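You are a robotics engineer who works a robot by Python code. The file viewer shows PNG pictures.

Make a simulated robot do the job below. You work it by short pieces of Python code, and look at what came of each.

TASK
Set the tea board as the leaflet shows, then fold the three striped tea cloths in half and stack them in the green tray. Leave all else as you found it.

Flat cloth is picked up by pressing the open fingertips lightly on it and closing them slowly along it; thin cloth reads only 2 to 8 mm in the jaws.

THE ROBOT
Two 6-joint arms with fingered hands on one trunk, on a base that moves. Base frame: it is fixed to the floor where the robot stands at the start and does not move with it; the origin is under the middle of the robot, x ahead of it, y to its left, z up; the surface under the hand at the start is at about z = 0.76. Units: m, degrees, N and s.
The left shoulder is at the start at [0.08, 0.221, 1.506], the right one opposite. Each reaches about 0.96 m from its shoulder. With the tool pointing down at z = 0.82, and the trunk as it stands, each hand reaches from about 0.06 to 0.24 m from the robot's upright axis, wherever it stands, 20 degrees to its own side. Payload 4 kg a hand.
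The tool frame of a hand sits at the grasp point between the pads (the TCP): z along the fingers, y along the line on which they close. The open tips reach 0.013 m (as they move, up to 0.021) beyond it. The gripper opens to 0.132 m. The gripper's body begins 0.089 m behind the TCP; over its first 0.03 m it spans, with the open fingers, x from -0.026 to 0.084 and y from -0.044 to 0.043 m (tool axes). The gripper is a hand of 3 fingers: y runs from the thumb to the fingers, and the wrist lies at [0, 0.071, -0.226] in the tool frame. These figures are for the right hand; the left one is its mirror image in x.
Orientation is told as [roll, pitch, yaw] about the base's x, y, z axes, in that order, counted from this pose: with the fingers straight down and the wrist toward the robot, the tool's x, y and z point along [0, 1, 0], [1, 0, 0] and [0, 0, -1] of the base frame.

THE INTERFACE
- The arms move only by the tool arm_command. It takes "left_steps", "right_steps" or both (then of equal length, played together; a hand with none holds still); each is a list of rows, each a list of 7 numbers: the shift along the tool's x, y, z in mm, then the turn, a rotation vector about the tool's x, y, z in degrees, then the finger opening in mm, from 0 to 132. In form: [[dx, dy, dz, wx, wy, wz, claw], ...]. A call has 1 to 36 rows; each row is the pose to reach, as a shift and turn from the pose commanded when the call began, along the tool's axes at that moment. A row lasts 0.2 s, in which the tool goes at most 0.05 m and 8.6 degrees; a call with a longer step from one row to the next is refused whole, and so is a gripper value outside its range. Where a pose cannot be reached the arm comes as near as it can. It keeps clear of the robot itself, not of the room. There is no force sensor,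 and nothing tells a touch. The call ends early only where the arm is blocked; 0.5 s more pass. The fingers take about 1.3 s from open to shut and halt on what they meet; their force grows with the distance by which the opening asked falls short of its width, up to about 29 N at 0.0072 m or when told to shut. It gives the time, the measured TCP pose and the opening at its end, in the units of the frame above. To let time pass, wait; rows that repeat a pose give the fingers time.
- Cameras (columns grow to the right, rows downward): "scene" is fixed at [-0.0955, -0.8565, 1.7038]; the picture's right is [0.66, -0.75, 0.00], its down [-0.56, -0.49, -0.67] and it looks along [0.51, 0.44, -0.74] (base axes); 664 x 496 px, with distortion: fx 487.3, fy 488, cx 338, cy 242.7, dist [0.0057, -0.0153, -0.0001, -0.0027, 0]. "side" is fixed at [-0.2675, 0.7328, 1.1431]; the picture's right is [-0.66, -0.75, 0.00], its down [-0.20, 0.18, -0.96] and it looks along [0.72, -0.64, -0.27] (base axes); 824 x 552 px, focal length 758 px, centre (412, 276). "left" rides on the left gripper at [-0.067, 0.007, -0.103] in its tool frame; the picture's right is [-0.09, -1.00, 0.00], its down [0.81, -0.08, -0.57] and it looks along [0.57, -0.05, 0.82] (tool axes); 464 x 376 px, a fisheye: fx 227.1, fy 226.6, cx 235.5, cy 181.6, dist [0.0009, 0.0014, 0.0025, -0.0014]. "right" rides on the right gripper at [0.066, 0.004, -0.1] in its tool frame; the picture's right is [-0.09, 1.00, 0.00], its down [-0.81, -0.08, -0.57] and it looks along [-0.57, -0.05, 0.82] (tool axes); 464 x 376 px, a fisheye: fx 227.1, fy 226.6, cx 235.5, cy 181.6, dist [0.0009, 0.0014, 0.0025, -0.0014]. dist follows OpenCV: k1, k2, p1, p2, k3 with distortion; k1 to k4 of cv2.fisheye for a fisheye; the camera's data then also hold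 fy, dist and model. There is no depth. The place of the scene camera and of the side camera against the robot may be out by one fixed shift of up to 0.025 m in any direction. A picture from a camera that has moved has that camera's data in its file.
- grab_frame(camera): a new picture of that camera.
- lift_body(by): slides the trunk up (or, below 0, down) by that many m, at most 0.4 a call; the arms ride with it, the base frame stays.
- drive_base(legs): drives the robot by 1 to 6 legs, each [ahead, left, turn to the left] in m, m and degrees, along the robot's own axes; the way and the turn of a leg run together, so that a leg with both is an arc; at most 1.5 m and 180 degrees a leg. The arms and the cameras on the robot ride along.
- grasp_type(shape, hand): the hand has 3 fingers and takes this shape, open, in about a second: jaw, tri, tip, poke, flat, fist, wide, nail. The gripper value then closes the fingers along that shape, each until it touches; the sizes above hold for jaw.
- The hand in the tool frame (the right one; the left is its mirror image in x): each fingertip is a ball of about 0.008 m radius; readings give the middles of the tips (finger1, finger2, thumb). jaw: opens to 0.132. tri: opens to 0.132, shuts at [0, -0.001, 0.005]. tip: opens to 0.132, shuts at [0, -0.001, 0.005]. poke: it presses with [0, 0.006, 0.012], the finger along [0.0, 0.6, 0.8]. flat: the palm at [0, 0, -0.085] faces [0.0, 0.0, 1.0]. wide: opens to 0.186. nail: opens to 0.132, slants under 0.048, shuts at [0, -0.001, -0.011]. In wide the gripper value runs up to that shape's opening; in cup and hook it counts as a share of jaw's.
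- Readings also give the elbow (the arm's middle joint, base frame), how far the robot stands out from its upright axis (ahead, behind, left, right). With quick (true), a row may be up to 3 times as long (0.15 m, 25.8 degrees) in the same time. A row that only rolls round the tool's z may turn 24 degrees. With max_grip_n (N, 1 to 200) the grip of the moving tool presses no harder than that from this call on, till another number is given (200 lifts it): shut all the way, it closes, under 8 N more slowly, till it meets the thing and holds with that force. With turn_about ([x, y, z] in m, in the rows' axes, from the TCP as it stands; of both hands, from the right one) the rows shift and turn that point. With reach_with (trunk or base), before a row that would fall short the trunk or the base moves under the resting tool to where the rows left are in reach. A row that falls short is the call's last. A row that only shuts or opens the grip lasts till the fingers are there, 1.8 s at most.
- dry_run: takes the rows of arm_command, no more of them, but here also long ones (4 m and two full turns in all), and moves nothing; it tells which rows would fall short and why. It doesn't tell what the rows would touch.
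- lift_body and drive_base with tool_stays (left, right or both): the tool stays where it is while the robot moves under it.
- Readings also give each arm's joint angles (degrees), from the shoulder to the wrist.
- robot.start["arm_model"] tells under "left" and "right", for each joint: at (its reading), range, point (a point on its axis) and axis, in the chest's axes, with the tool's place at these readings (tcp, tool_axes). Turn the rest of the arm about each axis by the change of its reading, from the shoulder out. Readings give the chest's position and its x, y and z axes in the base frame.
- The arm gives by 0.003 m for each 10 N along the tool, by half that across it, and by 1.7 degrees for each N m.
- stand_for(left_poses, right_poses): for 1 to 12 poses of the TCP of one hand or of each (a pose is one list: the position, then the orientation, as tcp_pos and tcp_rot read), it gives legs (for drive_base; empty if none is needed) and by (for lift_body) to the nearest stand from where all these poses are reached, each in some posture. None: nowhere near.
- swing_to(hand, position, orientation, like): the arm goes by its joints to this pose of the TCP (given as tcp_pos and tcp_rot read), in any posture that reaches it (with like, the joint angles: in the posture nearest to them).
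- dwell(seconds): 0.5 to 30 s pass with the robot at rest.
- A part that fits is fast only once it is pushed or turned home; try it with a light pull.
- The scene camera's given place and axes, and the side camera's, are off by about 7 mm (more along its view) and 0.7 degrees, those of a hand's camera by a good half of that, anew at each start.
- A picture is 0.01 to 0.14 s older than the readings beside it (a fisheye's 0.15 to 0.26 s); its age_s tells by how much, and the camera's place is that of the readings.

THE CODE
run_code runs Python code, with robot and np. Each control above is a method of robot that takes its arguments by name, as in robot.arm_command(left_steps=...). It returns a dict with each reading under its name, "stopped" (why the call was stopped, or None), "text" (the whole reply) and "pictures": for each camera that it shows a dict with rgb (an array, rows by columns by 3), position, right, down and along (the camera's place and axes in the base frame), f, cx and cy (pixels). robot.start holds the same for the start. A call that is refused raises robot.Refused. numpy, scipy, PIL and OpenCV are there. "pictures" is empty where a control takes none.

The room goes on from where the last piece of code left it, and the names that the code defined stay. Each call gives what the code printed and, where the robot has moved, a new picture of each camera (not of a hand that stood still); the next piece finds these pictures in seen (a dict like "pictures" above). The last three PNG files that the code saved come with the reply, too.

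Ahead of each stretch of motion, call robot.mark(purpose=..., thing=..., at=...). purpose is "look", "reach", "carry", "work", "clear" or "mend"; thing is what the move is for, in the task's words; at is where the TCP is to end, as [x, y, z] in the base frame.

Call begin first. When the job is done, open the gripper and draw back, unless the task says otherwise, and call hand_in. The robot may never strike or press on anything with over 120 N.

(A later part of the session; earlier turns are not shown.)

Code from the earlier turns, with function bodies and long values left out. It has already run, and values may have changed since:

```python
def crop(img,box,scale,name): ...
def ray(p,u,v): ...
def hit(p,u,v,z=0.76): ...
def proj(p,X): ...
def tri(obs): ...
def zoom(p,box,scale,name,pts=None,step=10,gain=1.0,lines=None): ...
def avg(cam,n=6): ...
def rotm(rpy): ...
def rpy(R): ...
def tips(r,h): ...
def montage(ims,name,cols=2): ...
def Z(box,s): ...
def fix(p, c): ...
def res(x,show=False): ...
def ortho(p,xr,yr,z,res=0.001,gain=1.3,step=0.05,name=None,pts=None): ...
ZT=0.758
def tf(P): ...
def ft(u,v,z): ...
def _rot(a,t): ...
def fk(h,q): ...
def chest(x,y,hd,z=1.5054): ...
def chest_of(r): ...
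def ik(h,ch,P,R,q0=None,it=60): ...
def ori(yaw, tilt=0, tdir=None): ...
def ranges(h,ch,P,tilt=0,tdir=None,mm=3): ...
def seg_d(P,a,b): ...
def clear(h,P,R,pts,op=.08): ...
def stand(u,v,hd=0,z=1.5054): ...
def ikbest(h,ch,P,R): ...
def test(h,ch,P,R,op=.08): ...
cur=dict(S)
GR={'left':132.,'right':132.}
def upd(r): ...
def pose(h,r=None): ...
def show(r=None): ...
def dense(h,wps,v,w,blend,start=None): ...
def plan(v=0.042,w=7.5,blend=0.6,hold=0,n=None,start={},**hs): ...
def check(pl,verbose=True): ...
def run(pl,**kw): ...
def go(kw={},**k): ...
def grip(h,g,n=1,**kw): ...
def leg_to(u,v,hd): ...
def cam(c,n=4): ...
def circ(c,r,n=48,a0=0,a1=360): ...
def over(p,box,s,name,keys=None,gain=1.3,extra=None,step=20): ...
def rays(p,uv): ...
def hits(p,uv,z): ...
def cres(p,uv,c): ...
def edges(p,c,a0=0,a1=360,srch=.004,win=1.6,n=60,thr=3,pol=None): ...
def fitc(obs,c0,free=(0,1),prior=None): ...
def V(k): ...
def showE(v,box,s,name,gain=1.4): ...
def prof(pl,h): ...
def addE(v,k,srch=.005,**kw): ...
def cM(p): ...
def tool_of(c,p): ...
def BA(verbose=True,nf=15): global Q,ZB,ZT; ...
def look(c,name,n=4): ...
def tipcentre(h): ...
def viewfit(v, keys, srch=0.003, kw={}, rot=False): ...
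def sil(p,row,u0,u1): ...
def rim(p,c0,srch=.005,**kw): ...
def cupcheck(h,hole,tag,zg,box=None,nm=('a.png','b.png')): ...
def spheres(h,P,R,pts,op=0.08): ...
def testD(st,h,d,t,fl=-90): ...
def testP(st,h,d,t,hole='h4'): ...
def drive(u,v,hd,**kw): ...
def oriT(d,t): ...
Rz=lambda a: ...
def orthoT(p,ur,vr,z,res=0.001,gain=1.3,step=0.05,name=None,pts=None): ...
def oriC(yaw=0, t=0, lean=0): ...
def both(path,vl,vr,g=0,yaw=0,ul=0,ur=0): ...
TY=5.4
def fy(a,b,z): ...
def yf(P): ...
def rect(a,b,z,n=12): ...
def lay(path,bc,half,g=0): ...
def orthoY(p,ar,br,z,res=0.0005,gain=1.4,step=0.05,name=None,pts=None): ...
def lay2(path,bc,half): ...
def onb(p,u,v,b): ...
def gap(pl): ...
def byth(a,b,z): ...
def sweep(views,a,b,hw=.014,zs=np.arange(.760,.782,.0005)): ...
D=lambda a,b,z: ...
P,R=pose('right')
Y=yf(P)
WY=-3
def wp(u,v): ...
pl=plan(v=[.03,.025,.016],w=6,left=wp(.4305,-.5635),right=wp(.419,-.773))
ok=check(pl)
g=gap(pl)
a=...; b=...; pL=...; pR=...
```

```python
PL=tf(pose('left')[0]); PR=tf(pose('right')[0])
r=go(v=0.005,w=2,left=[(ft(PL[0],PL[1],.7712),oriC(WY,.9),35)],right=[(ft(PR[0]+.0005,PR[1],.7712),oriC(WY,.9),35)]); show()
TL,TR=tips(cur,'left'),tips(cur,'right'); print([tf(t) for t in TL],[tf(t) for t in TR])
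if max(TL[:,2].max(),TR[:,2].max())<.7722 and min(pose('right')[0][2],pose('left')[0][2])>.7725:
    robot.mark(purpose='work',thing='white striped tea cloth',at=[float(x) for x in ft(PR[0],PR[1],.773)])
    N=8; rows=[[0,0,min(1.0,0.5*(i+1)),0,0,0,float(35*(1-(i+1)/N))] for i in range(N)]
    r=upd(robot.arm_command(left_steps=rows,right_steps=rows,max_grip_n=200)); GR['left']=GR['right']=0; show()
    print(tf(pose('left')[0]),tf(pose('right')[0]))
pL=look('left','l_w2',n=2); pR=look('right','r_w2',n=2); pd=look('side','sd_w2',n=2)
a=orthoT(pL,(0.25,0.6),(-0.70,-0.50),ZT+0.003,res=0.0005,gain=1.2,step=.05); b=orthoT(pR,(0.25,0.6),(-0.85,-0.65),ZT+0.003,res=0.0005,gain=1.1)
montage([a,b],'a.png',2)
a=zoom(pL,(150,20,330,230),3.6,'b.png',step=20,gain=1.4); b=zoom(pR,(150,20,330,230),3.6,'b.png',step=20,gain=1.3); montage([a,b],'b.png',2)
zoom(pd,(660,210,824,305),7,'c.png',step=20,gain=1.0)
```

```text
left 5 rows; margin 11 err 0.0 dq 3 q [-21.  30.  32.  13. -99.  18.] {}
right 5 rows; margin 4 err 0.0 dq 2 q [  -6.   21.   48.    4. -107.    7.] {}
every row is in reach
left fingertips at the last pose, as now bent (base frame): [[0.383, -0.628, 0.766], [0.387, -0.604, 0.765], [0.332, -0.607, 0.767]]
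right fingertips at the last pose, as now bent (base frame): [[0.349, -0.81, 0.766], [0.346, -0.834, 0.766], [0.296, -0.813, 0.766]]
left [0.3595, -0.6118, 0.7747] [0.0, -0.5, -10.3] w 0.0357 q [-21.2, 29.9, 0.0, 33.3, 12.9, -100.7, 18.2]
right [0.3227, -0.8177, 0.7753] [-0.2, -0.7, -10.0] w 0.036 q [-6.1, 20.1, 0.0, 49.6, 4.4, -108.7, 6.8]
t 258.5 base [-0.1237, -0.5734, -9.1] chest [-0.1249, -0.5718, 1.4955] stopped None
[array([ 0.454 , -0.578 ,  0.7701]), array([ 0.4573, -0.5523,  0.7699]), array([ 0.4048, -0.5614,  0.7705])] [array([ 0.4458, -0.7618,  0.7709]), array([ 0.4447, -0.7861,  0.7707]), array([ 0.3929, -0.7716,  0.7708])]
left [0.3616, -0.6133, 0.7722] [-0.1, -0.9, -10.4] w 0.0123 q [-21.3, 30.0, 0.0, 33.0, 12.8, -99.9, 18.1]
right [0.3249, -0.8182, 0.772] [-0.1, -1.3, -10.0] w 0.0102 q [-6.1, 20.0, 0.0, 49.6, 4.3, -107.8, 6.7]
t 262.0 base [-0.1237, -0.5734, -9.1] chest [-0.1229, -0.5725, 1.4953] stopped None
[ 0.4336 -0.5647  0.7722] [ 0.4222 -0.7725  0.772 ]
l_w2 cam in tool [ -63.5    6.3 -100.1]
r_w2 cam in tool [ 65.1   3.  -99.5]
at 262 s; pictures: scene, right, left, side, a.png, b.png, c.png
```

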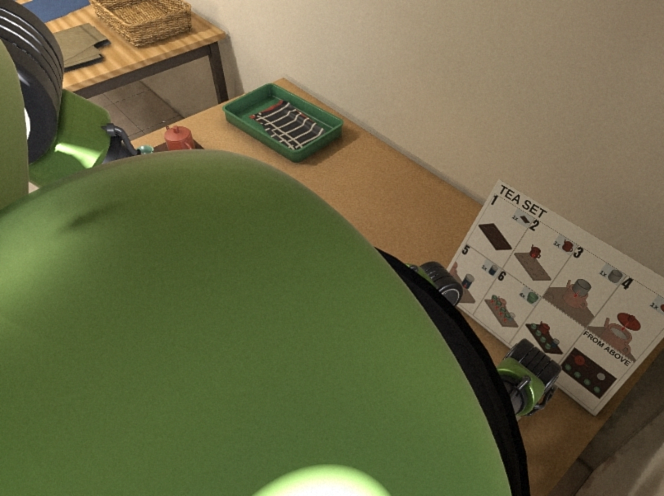

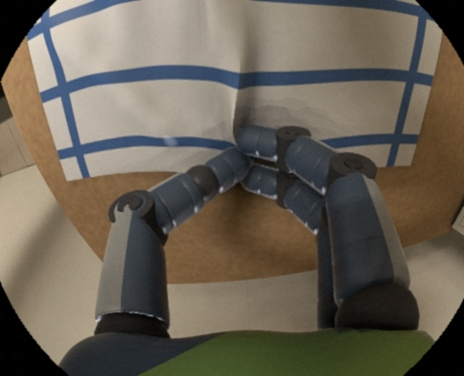

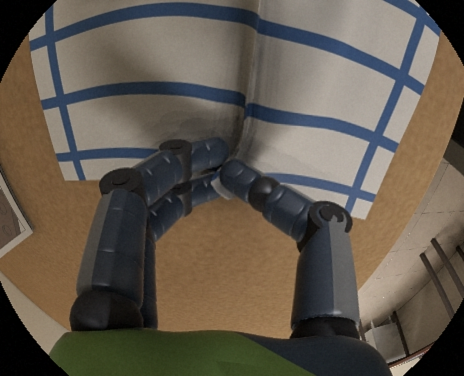

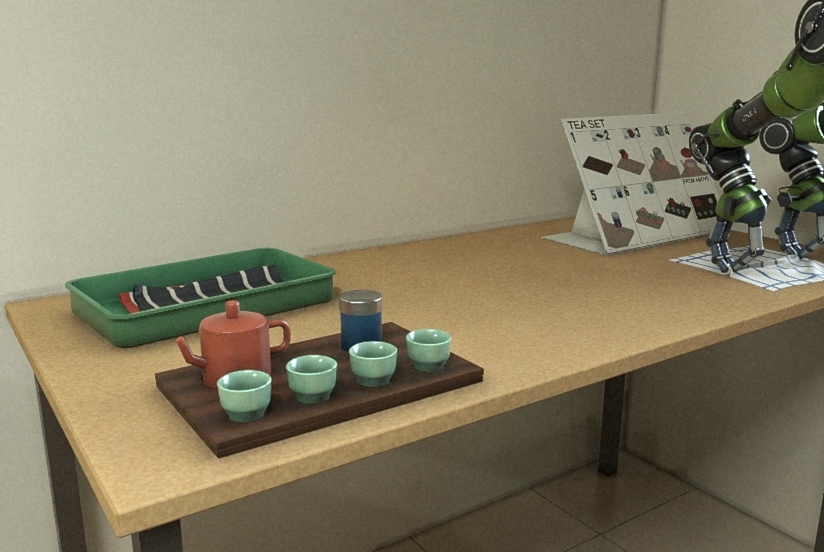

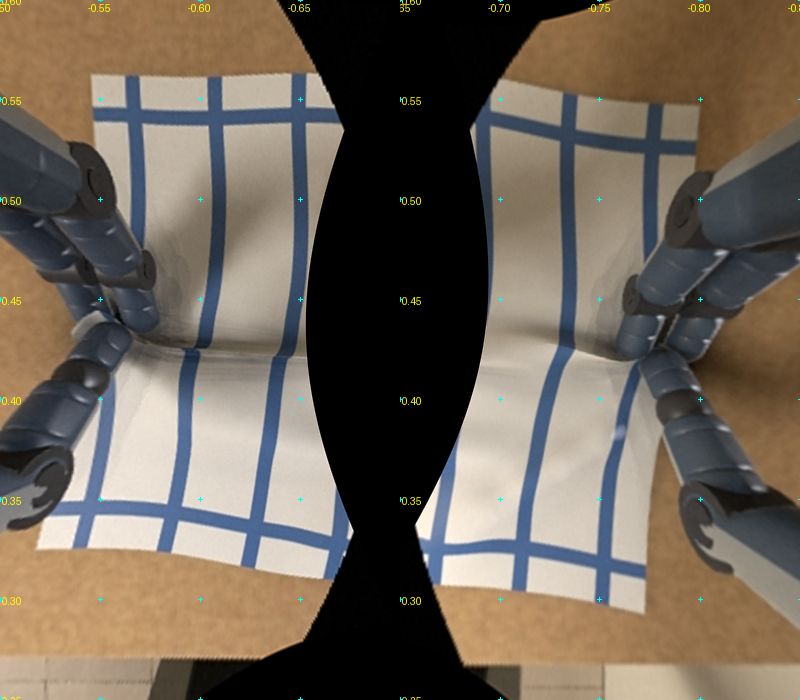

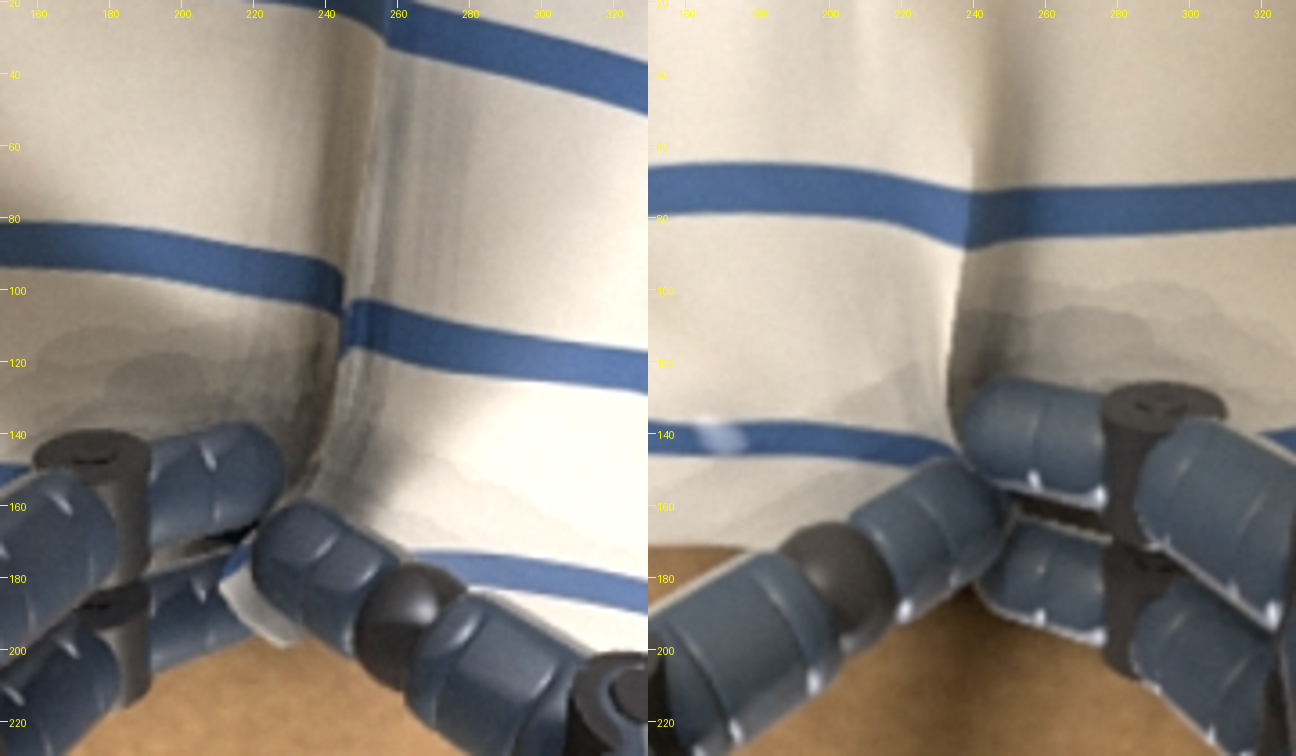

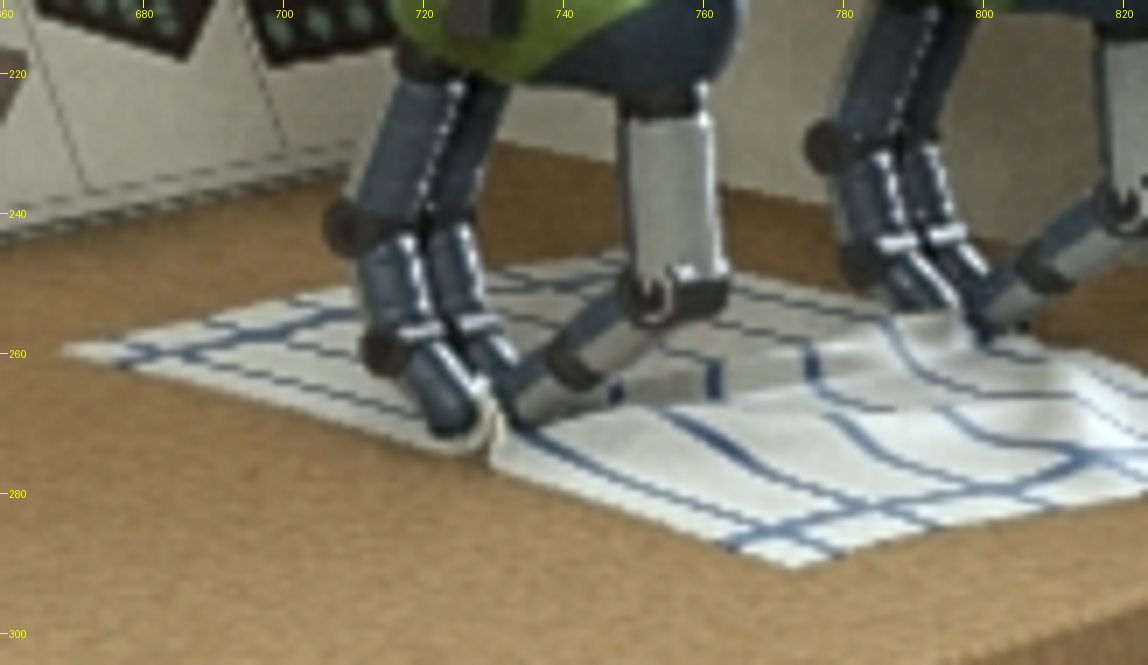

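```python
robot.mark(purpose='mend',thing='white striped tea cloth (pinch its midline anew)',at=[float(x) for x in ft(.427,-.564,.774)])
P,R=pose('left'); N=7
rows=[[0,float(-7*(i+1)/N),-1.0*(i+1)/N,0,0,0,float(10+(46-10)*(i+1)/N)] for i in range(N)]
r=upd(robot.arm_command(left_steps=rows)); GR['left']=46; show(); print(tf(pose('left')[0]),[tf(t) for t in tips(cur,'left')])
pL=look('left','l_w3',n=2); pR=look('right','r_w3',n=2); pd=look('side','sd_w3',n=2)
a=orthoT(pL,(0.25,0.6),(-0.70,-0.50),ZT+0.003,res=0.0005,gain=1.2,step=.05); b=orthoT(pR,(0.25,0.6),(-0.85,-0.65),ZT+0.003,res=0.0005,gain=1.1)
montage([a,b],'a.png',2)
zoom(pd,(660,210,824,305),7,'c.png',step=20,gain=1.0)
```

```text
left [0.3551, -0.6115, 0.7726] [-0.1, -0.9, -10.3] w 0.0357 q [-21.5, 27.8, 0.0, 36.9, 13.0, -101.5, 18.7]
right [0.3244, -0.8184, 0.7721] [0.2, -1.1, -10.0] w 0.0099 q [-5.9, 20.1, 0.0, 49.4, 4.5, -107.9, 6.4]
t 264.0 base [-0.1237, -0.5734, -9.1] chest [-0.1232, -0.5724, 1.4951] stopped None
[ 0.427  -0.5637  0.7726] [array([ 0.4503, -0.5765,  0.7697]), array([ 0.4524, -0.5533,  0.7702]), array([ 0.4122, -0.5634,  0.774 ])]
l_w3 cam in tool [ -64.     4.6 -101.1]
r_w3 cam in tool [ 64.9   2.5 -99.5]
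at 265 s; pictures: scene, left, side, a.png, c.png
```

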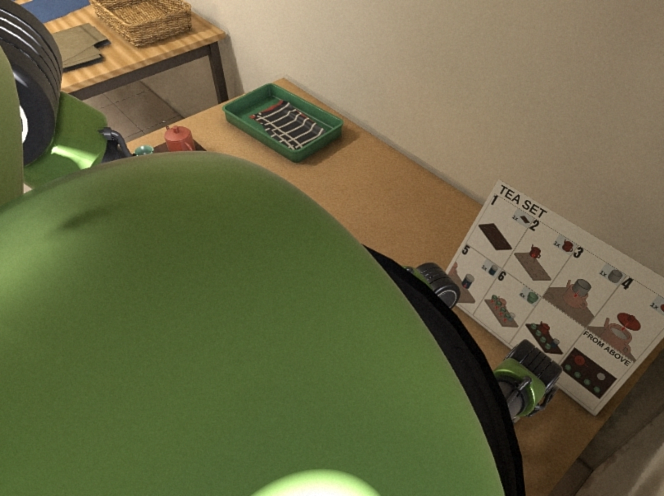

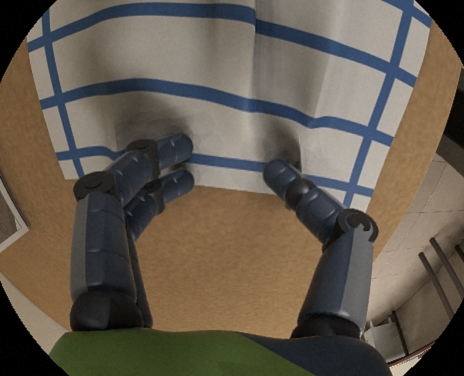

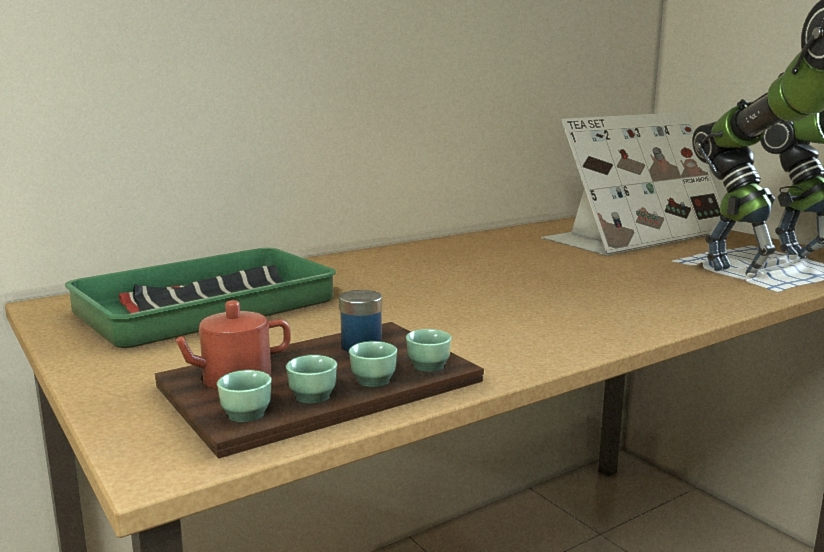

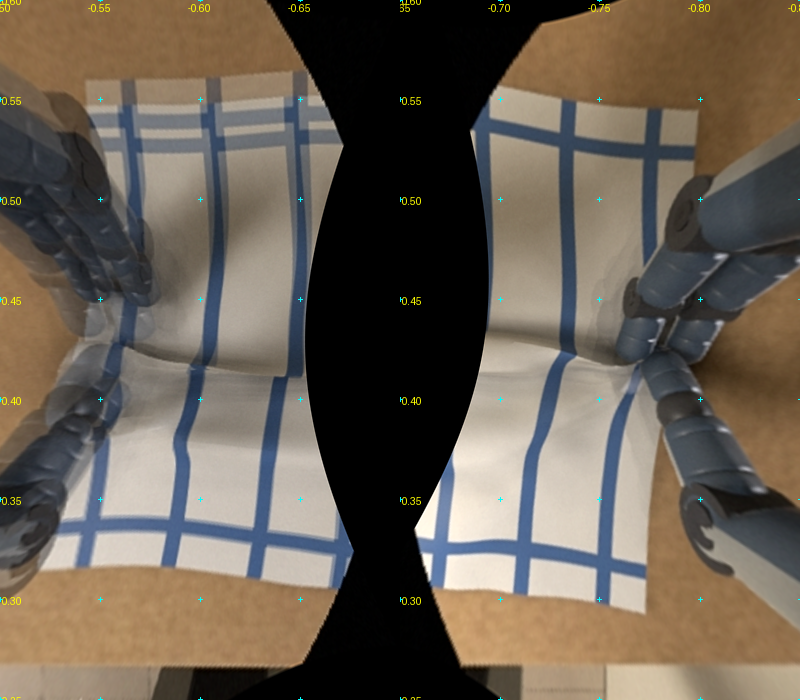

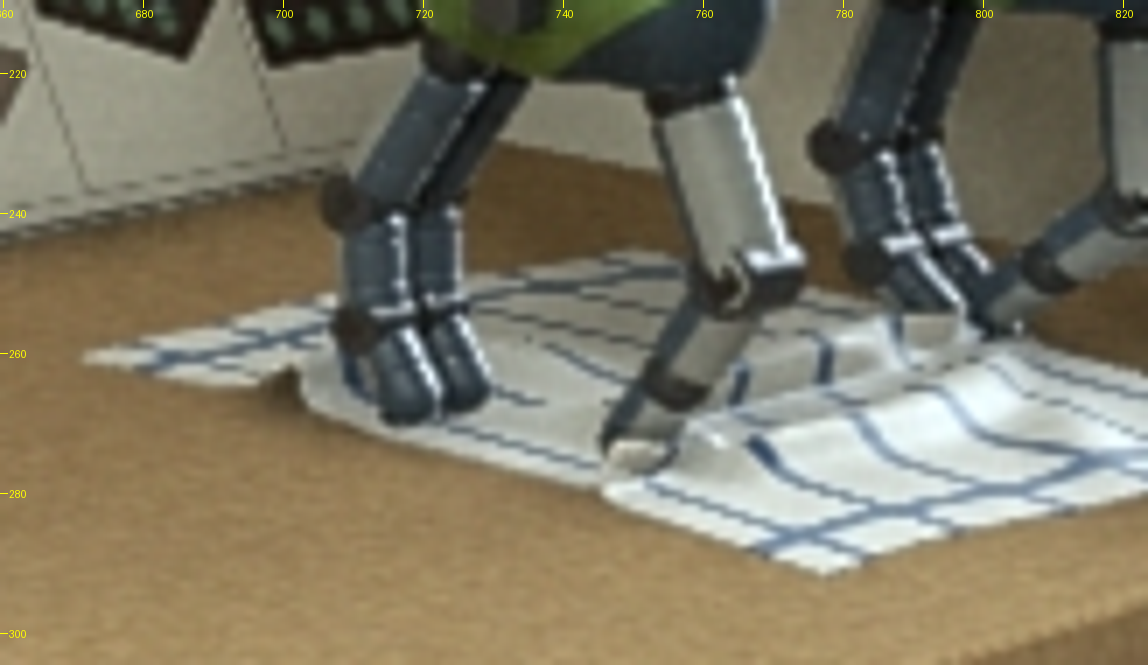

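```python
r=robot.grab_frame(camera='left'); print(r.keys()); upd(r); show()
pL=look('left','l_w3',n=2); pR=look('right','r_w3',n=2); pd=look('side','sd_w3',n=4)
a=orthoT(pL,(0.25,0.6),(-0.70,-0.50),ZT+0.003,res=0.0004,gain=1.2,step=.02); b=orthoT(pR,(0.25,0.6),(-0.85,-0.65),ZT+0.003,res=0.0004,gain=1.1,step=.02)
montage([a,b],'a.png',2)
zoom(pL,(20,0,440,230),3.2,'b.png',step=20,gain=1.4)
zoom(pd,(660,210,824,305),8,'c.png',step=20,gain=1.0)
```

```text
dict_keys(['stopped', 'text', 'taken', 'pictures'])
left [0.3551, -0.6115, 0.7726] [-0.1, -0.9, -10.3] w 0.0357 q [-21.5, 27.8, 0.0, 36.9, 13.0, -101.5, 18.7]
right [0.3244, -0.8184, 0.7721] [0.2, -1.1, -10.0] w 0.0099 q [-5.9, 20.1, 0.0, 49.4, 4.5, -107.9, 6.4]
t 264.0 base [-0.1237, -0.5734, -9.1] chest [-0.1232, -0.5724, 1.4951] stopped None
l_w3 cam in tool [ -64.3    5.6 -102.4]
r_w3 cam in tool [ 64.9   2.5 -99.5]
at 265 s; pictures: a.png, b.png, c.png
```

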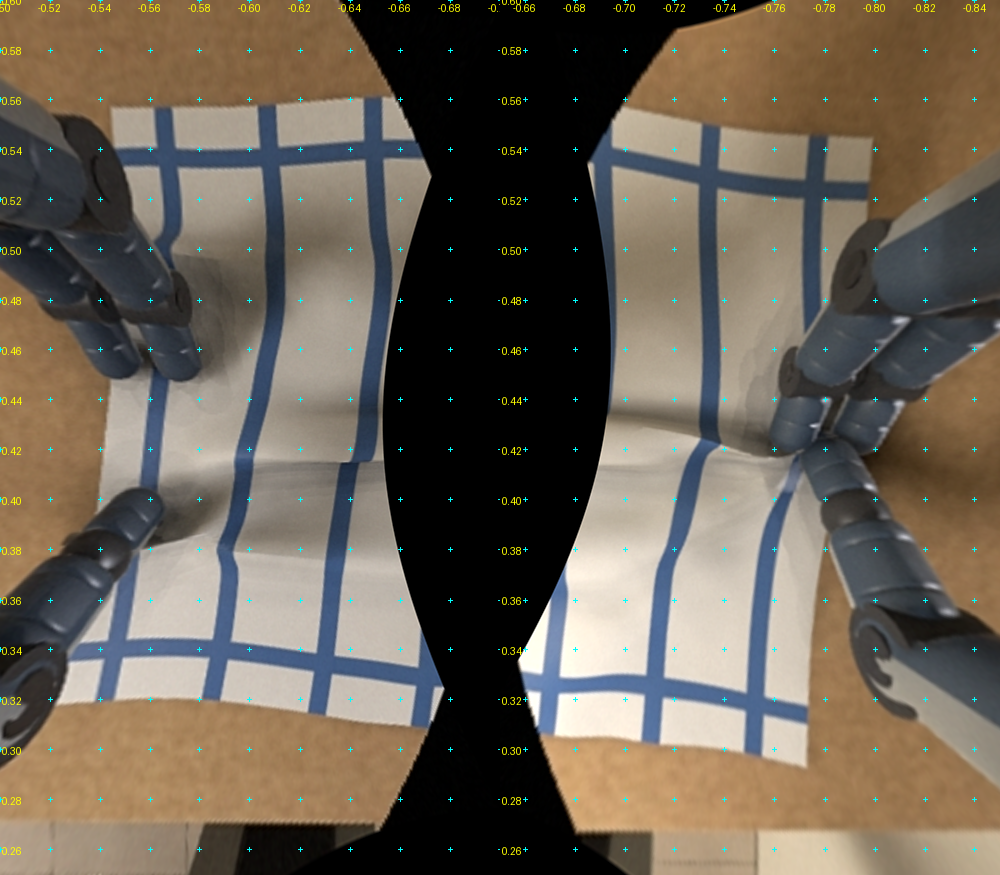

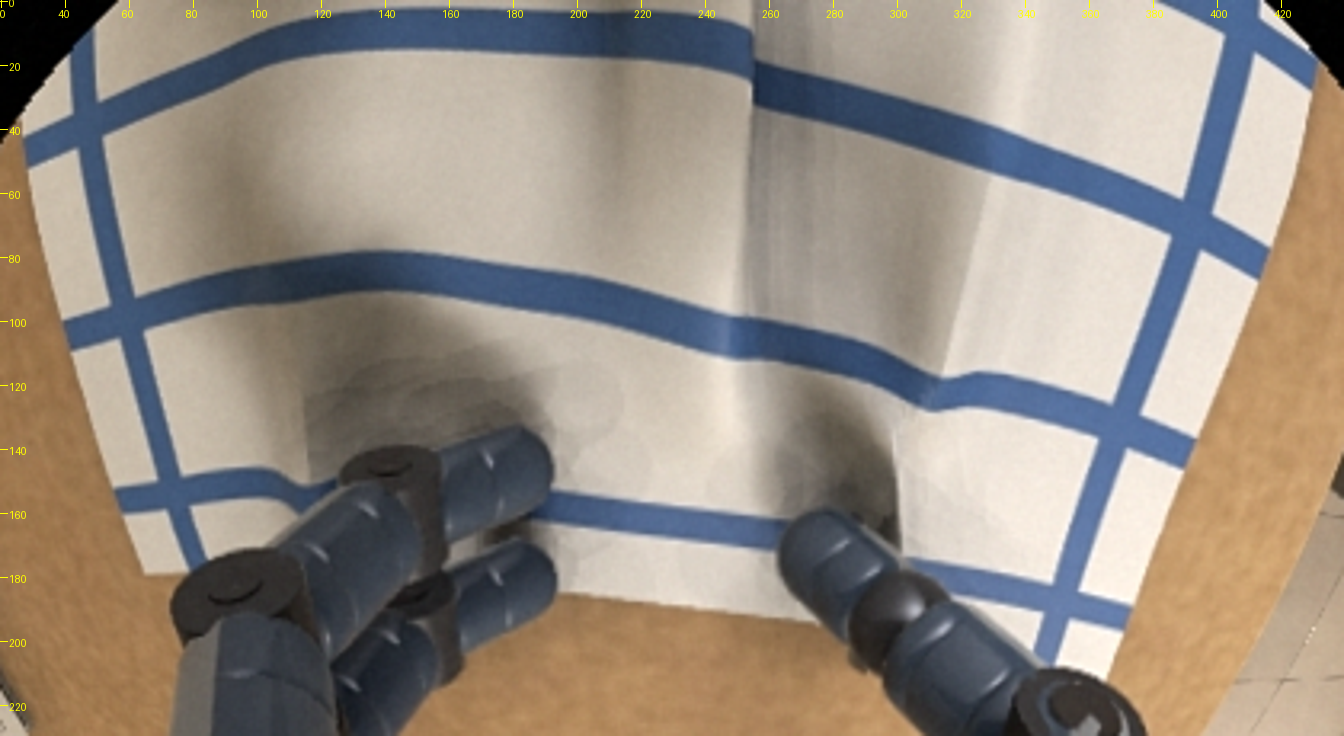

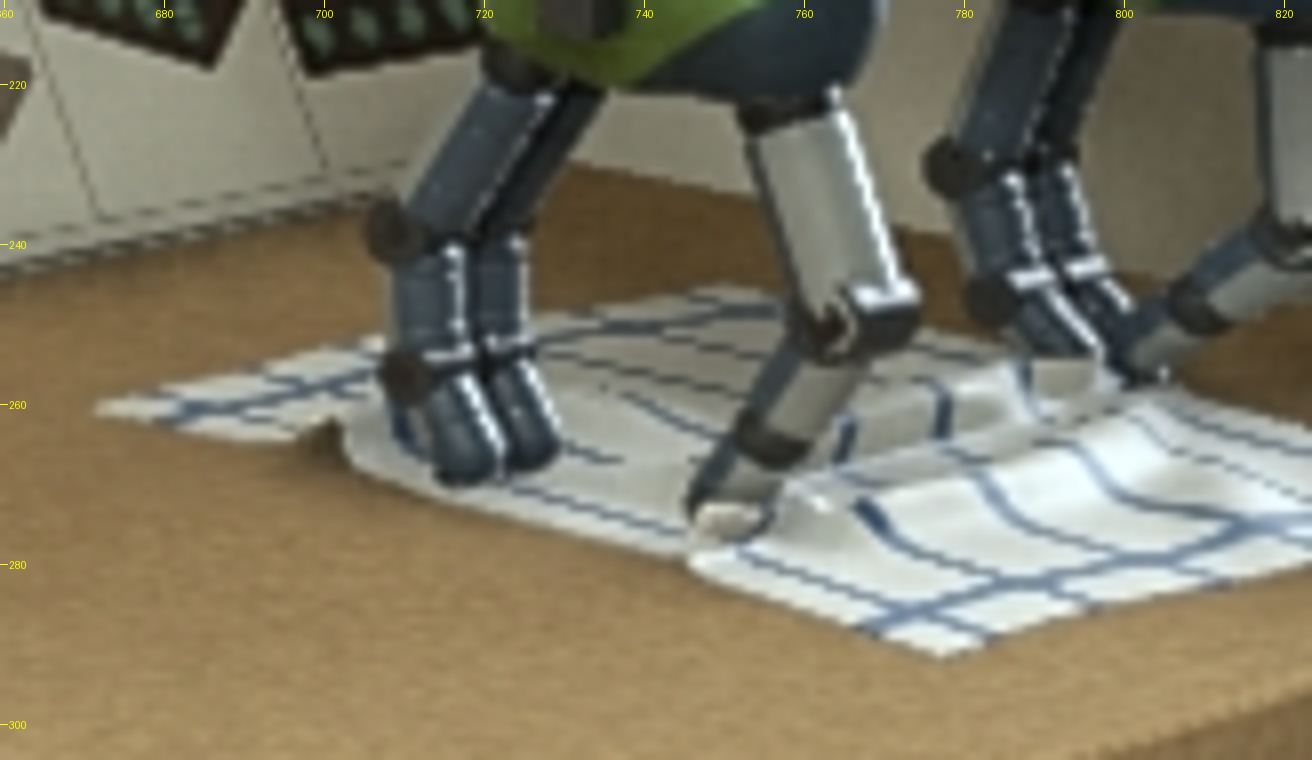

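```python
for nm,(u,v),z in [('far foot',(697.5,265),.76),('near foot',(703.5,268),.76),('kink',(745.5,279),.76),('far corner',(671,260.5),.76),('near corner',(777,291.7),.76)]: print(nm,tf(hit(pd,u,v,z)))
# commanded pose of the left hand: free-air equivalent
Pc=ft(.427,-.5637,.7712)
pl=plan(v=[.005,.006],w=2,blend=.3,start={'left':(Pc,oriC(WY,.9))},left=[(ft(.4275,-.5637,.782),oriC(WY,.9),46),(ft(.4365,-.5645,.783),oriC(WY,1.2),22)],hold=1)
if check(pl):
    r=run(pl); show(); print(tf(pose('left')[0]),[tf(t) for t in tips(cur,'left')])
    pL=look('left','l_w4',n=1); pL=look('left','l_w4',n=2); pd=look('side','sd_w4',n=3)
    orthoT(pL,(0.25,0.6),(-0.70,-0.50),ZT+0.003,res=0.0004,gain=1.2,step=.02,name='a.png')
    zoom(pL,(20,0,440,230),3.2,'b.png',step=20,gain=1.4)
    zoom(pd,(660,210,824,305),8,'c.png',step=20,gain=1.0)
```

```text
far foot [ 0.506  -0.5622  0.76  ]
near foot [ 0.4857 -0.5525  0.76  ]
kink [ 0.3957 -0.5495  0.76  ]
far corner [ 0.5571 -0.5484  0.76  ]
near corner [ 0.3188 -0.522   0.76  ]
left 6 rows; margin 12 err 0.0 dq 3 q [ -21.   29.   36.   13. -102.   19.] {}
every row is in reach
left fingertips at the last pose, as now bent (base frame): [[0.393, -0.63, 0.777], [0.395, -0.606, 0.777], [0.333, -0.607, 0.778]]
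left [0.3616, -0.6122, 0.7825] [-0.1, -0.6, -10.3] w 0.0228 q [-21.1, 28.2, 0.0, 38.0, 13.0, -103.4, 18.8]
right [0.3241, -0.8184, 0.7722] [0.2, -1.1, -10.0] w 0.0096 q [-5.9, 20.0, 0.0, 49.5, 4.5, -108.0, 6.4]
t 266.7 base [-0.1237, -0.5734, -9.1] chest [-0.1228, -0.5723, 1.4953] stopped None
[ 0.4335 -0.5636  0.7825] [array([ 0.4496, -0.5766,  0.7782]), array([ 0.4533, -0.5529,  0.7778]), array([ 0.4145, -0.5621,  0.7792])]
l_w4 cam in tool [-63.5   6.4 -99.9]
l_w4 cam in tool [-63.5   6.4 -99.9]
at 267 s; pictures: scene, left, side, a.png, b.png, c.png
```

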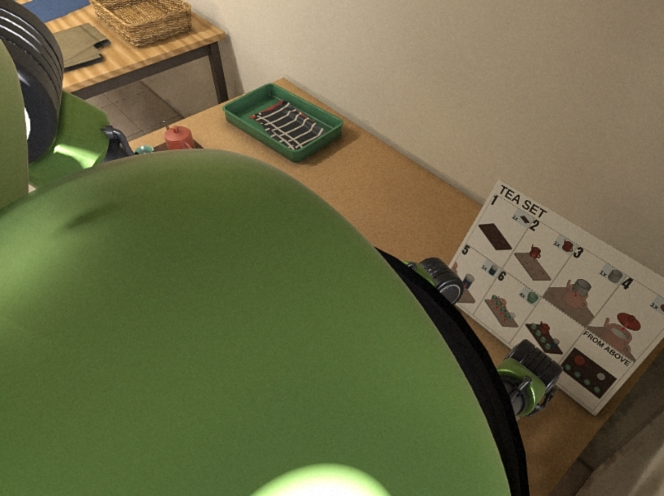

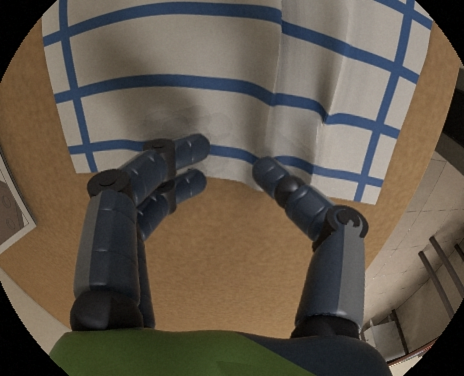

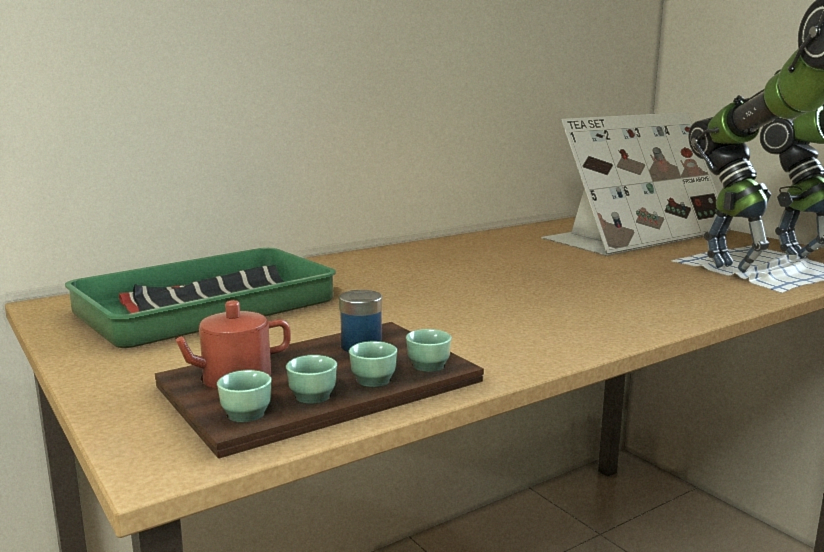

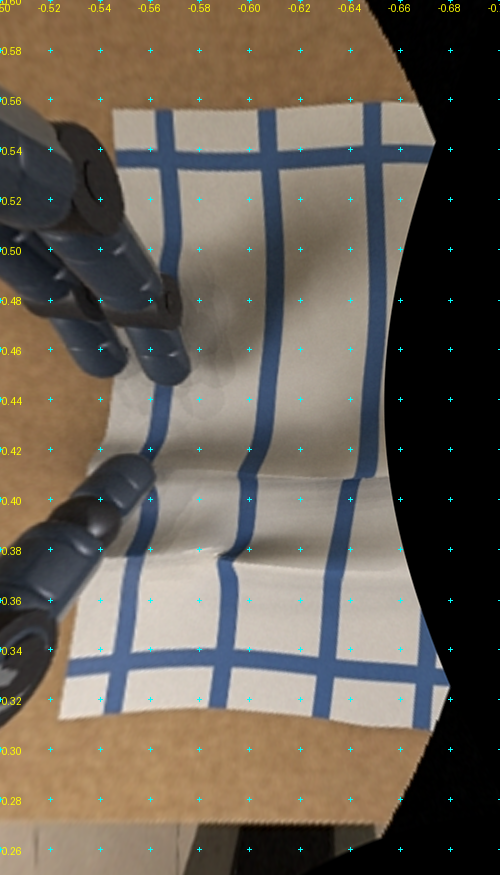

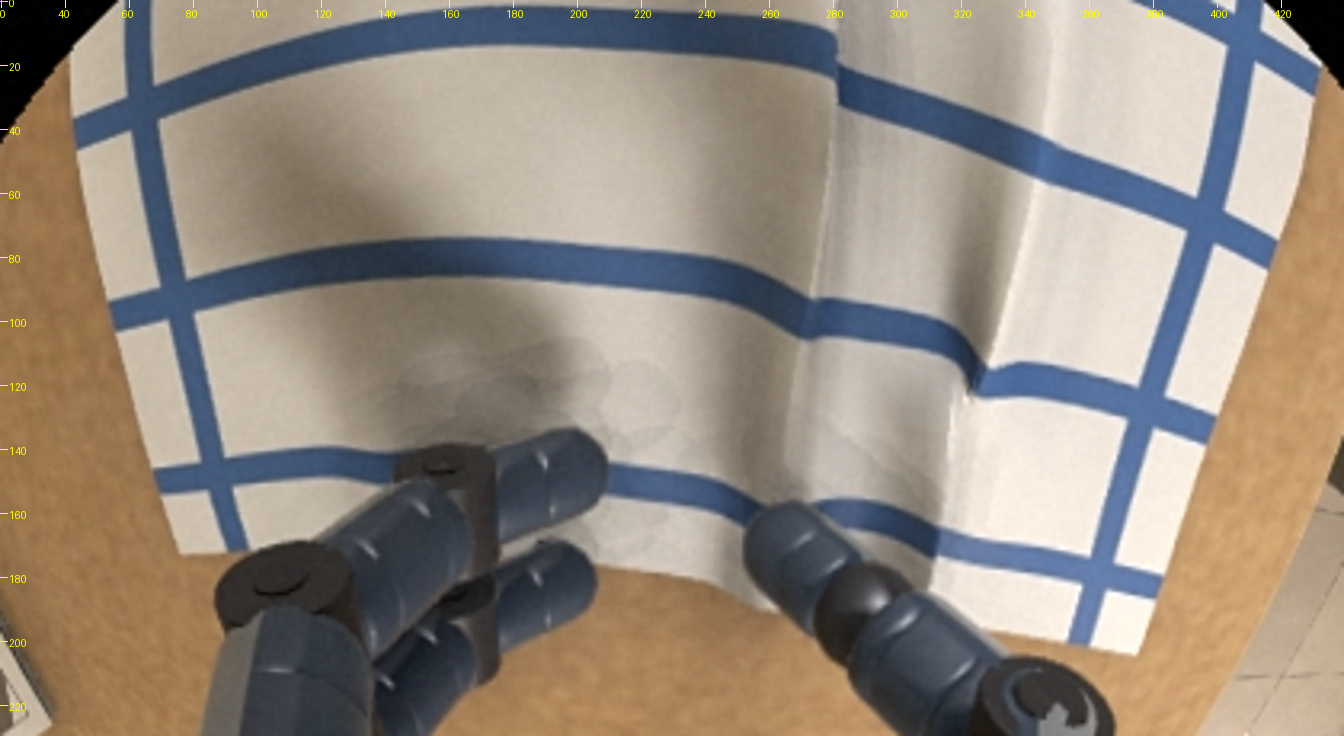

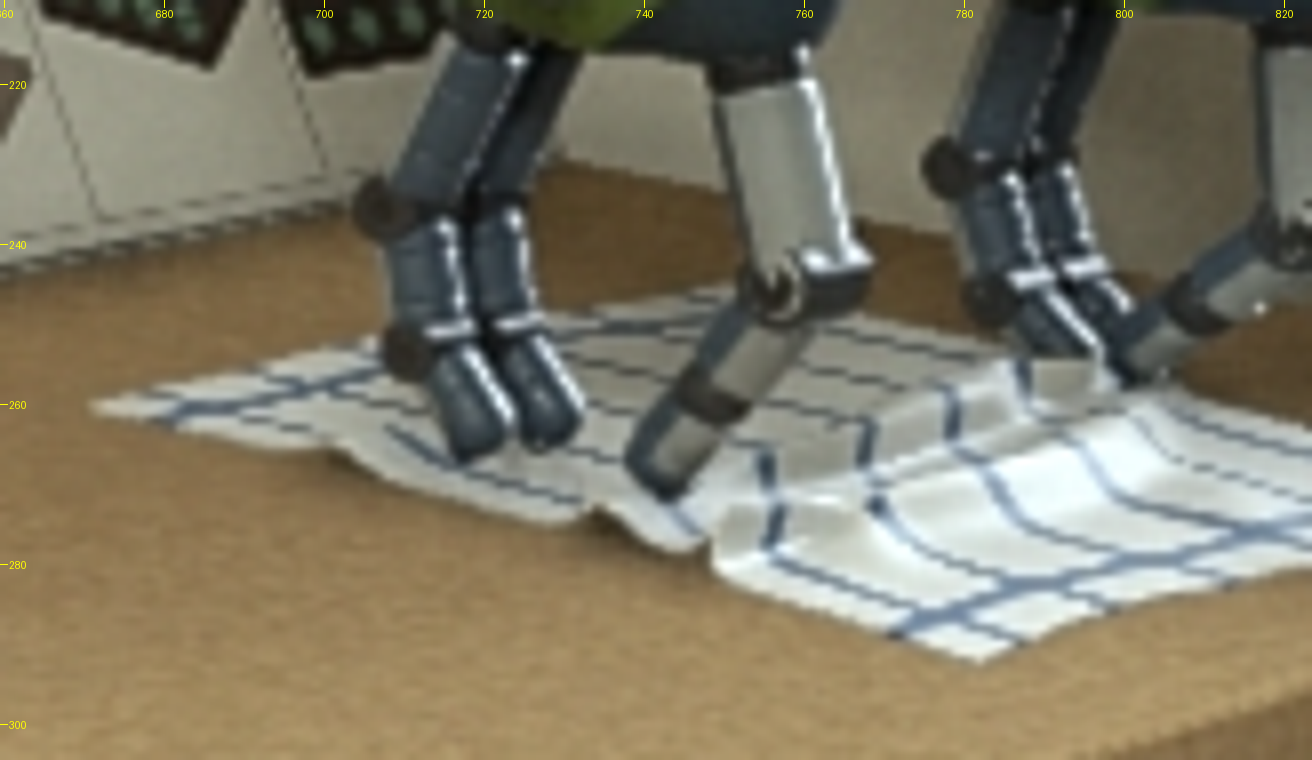

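```python
pd=look('side','sd_w4',n=12); pL=look('left','l_w4',n=4)
zoom(pd,(665,252,790,297),11,'c.png',step=5,gain=1.05)
zoom(pL,(170,120,340,215),8,'b.png',step=10,gain=1.5)
def onv(p,u,v,vf):
    d=tf(p['position']+ray(p,u,v))-tf(p['position']); O=tf(p['position']); X=O+d*(-.54-O[1])/d[1]
    for _ in range(6): X=O+d*(vf(X[0])-O[1])/d[1]
    return X
vf=lambda u: np.interp(u,[.3125,.38,.42,.45,.5,.5565],[-.5235,-.533,-.541,-.5445,-.548,-.5465])
E=[(671,260.3),(684,263),(695,265.3),(700.5,265.3),(708,269.5),(718,272.5),(728,274.8),(733.5,272.7),(741,277.7),(745.5,278.2),(750,272.7),(749,280.5),(765,286),(782,292)]
X=np.array([onv(pd,u,v,vf) for u,v in E]); s=np.r_[0,np.cumsum(np.linalg.norm(np.diff(X,axis=0),axis=1))]
for x,ss in zip(X,s): print(x.round(4),round(ss,4))
```

```text
l_w4 cam in tool [-63.5   6.4 -99.9]
[ 0.5557 -0.5465  0.761 ] 0.0
[ 0.526  -0.5473  0.7618] 0.0298
[ 0.5016 -0.548   0.7625] 0.0542
[ 0.4892 -0.5472  0.7654] 0.0669
[ 0.4713 -0.546   0.7612] 0.0853
[ 0.4488 -0.5444  0.7608] 0.1079
[ 0.4264 -0.5417  0.762 ] 0.1305
[ 0.4147 -0.5399  0.769 ] 0.1442
[ 0.3967 -0.5363  0.7643] 0.1631
[ 0.3868 -0.5344  0.7661] 0.1735
[ 0.3785 -0.5328  0.7785] 0.1884
[ 0.3786 -0.5328  0.7639] 0.203
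[ 0.3449 -0.5281  0.7628] 0.237
[ 0.3108 -0.5235  0.7612] 0.2715
at 267 s; pictures: c.png, b.png
```

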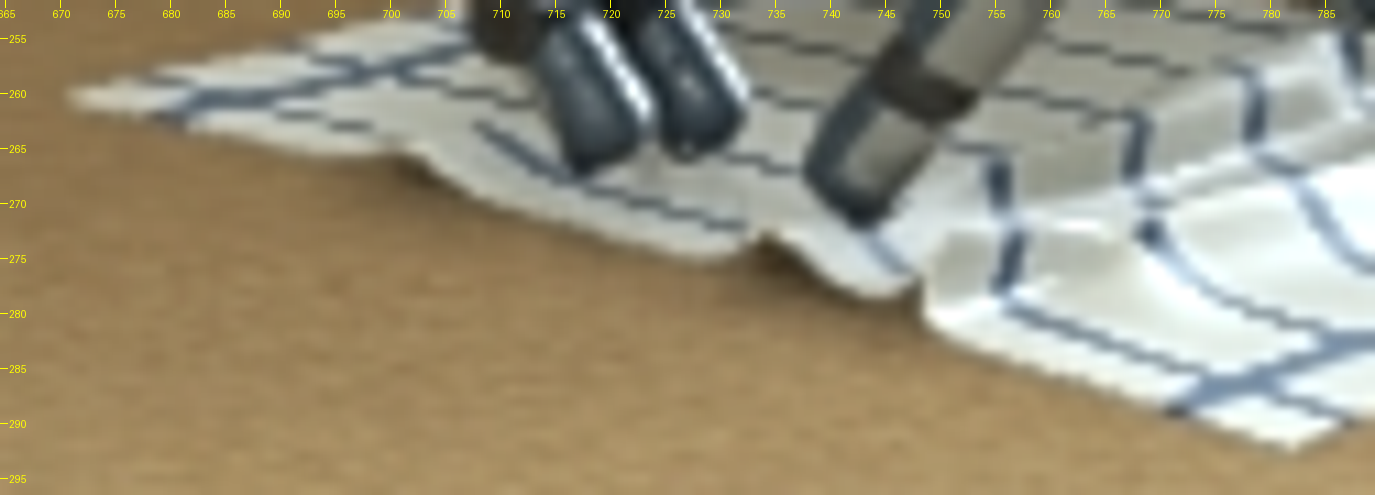

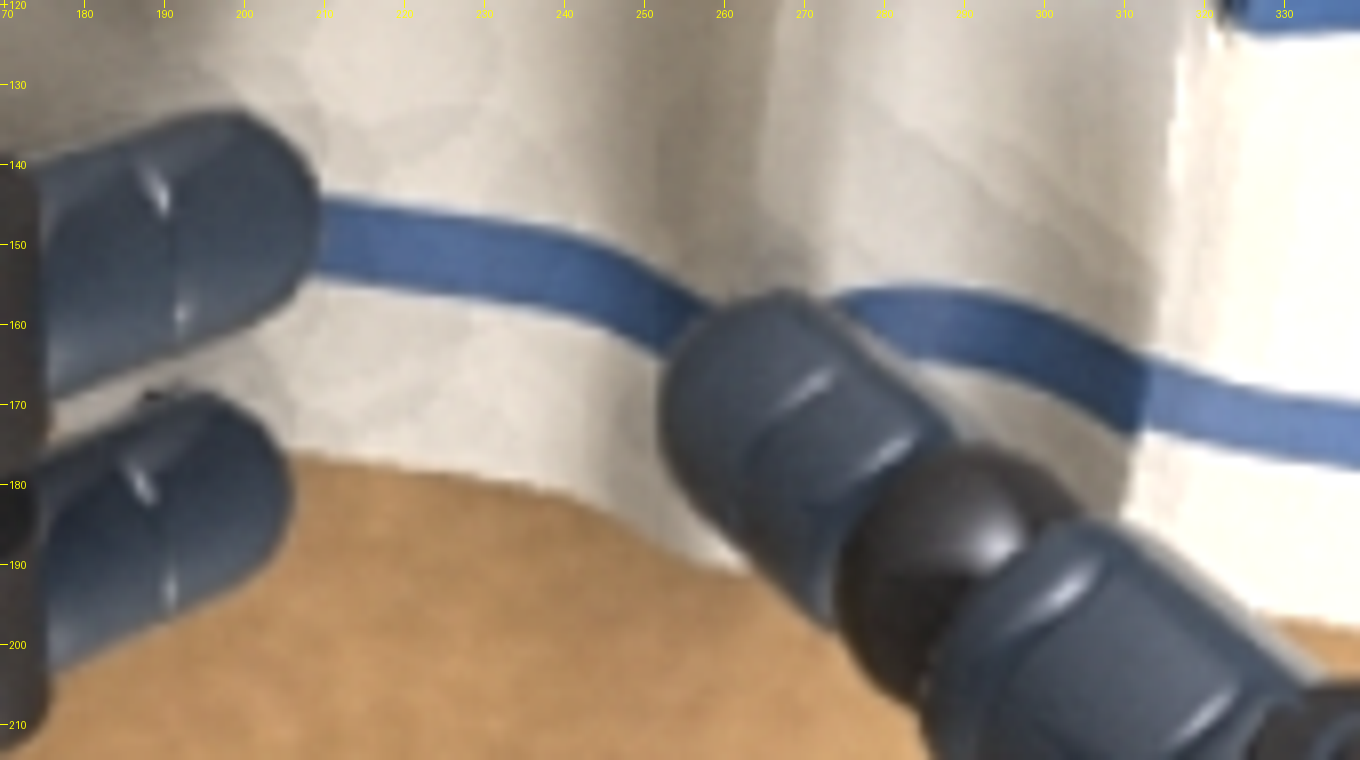

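```python
robot.mark(purpose='mend',thing='white striped tea cloth (pinch its midline anew)',at=[float(x) for x in ft(.413,-.563,.773)])
r=go(v=[.007,.004],w=2,blend=.3,left=[(ft(.4155,-.5625,.7815),oriC(WY,1.2),22),(ft(.415,-.5625,.7712),oriC(WY,1.4),22)])
TL=tips(cur,'left'); print(tf(pose('left')[0]),[tf(t) for t in TL])
pL=look('left','l_w5',n=1); a=orthoT(pL,(0.25,0.6),(-0.70,-0.50),ZT+0.003,res=0.0004,gain=1.2,step=.02)
if TL[:,2].max()<.7735 and pose('left')[0][2]>.7725:
    N=6; rows=[[0,float(-4*(i+1)/N),min(1.0,0.5*(i+1)),0,0,0,float(22*(1-(i+1)/N))] for i in range(N)]
    r=upd(robot.arm_command(left_steps=rows+[rows[-1]]*2)); GR['left']=0; show(); print(tf(pose('left')[0]),[tf(t) for t in tips(cur,'left')])
pL=look('left','l_w6',n=1); pL=look('left','l_w6',n=2); pd=look('side','sd_w6',n=5)
b=orthoT(pL,(0.25,0.6),(-0.70,-0.50),ZT+0.003,res=0.0004,gain=1.2,step=.02); montage([a,b],'a.png',2)
zoom(pL,(150,60,380,230),5.5,'b.png',step=20,gain=1.4)
zoom(pd,(660,225,824,305),8,'c.png',step=10,gain=1.0)
```

```text
left 8 rows; margin 10 err 0.0 dq 3 q [ -22.   25.   41.   13. -102.   20.] {}
every row is in reach
left fingertips at the last pose, as now bent (base frame): [[0.358, -0.624, 0.767], [0.364, -0.6, 0.767], [0.326, -0.606, 0.768]]
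[ 0.4149 -0.5628  0.7751] [array([ 0.4342, -0.5755,  0.7713]), array([ 0.4345, -0.552 ,  0.7698]), array([ 0.3946, -0.5619,  0.7708])]
l_w5 cam in tool [ -63.6    6.4 -100.1]
left [0.3407, -0.6092, 0.772] [0.1, -2.0, -9.9] w 0.0087 q [-22.3, 22.9, 0.0, 45.1, 13.4, -103.4, 20.6]
right [0.3241, -0.8184, 0.7722] [0.2, -1.1, -10.0] w 0.0096 q [-5.9, 20.1, 0.0, 49.4, 4.5, -108.0, 6.4]
t 271.1 base [-0.1237, -0.5734, -9.1] chest [-0.1231, -0.5723, 1.4953] stopped None
[ 0.4124 -0.5631  0.772 ] [array([ 0.4183, -0.5749,  0.7704]), array([ 0.4189, -0.5512,  0.7703]), array([ 0.4071, -0.5623,  0.7717])]
l_w6 cam in tool [ -63.3    6.2 -100. ]
l_w6 cam in tool [ -63.3    6.2 -100. ]
at 272 s; pictures: scene, left, side, a.png, b.png, c.png
```

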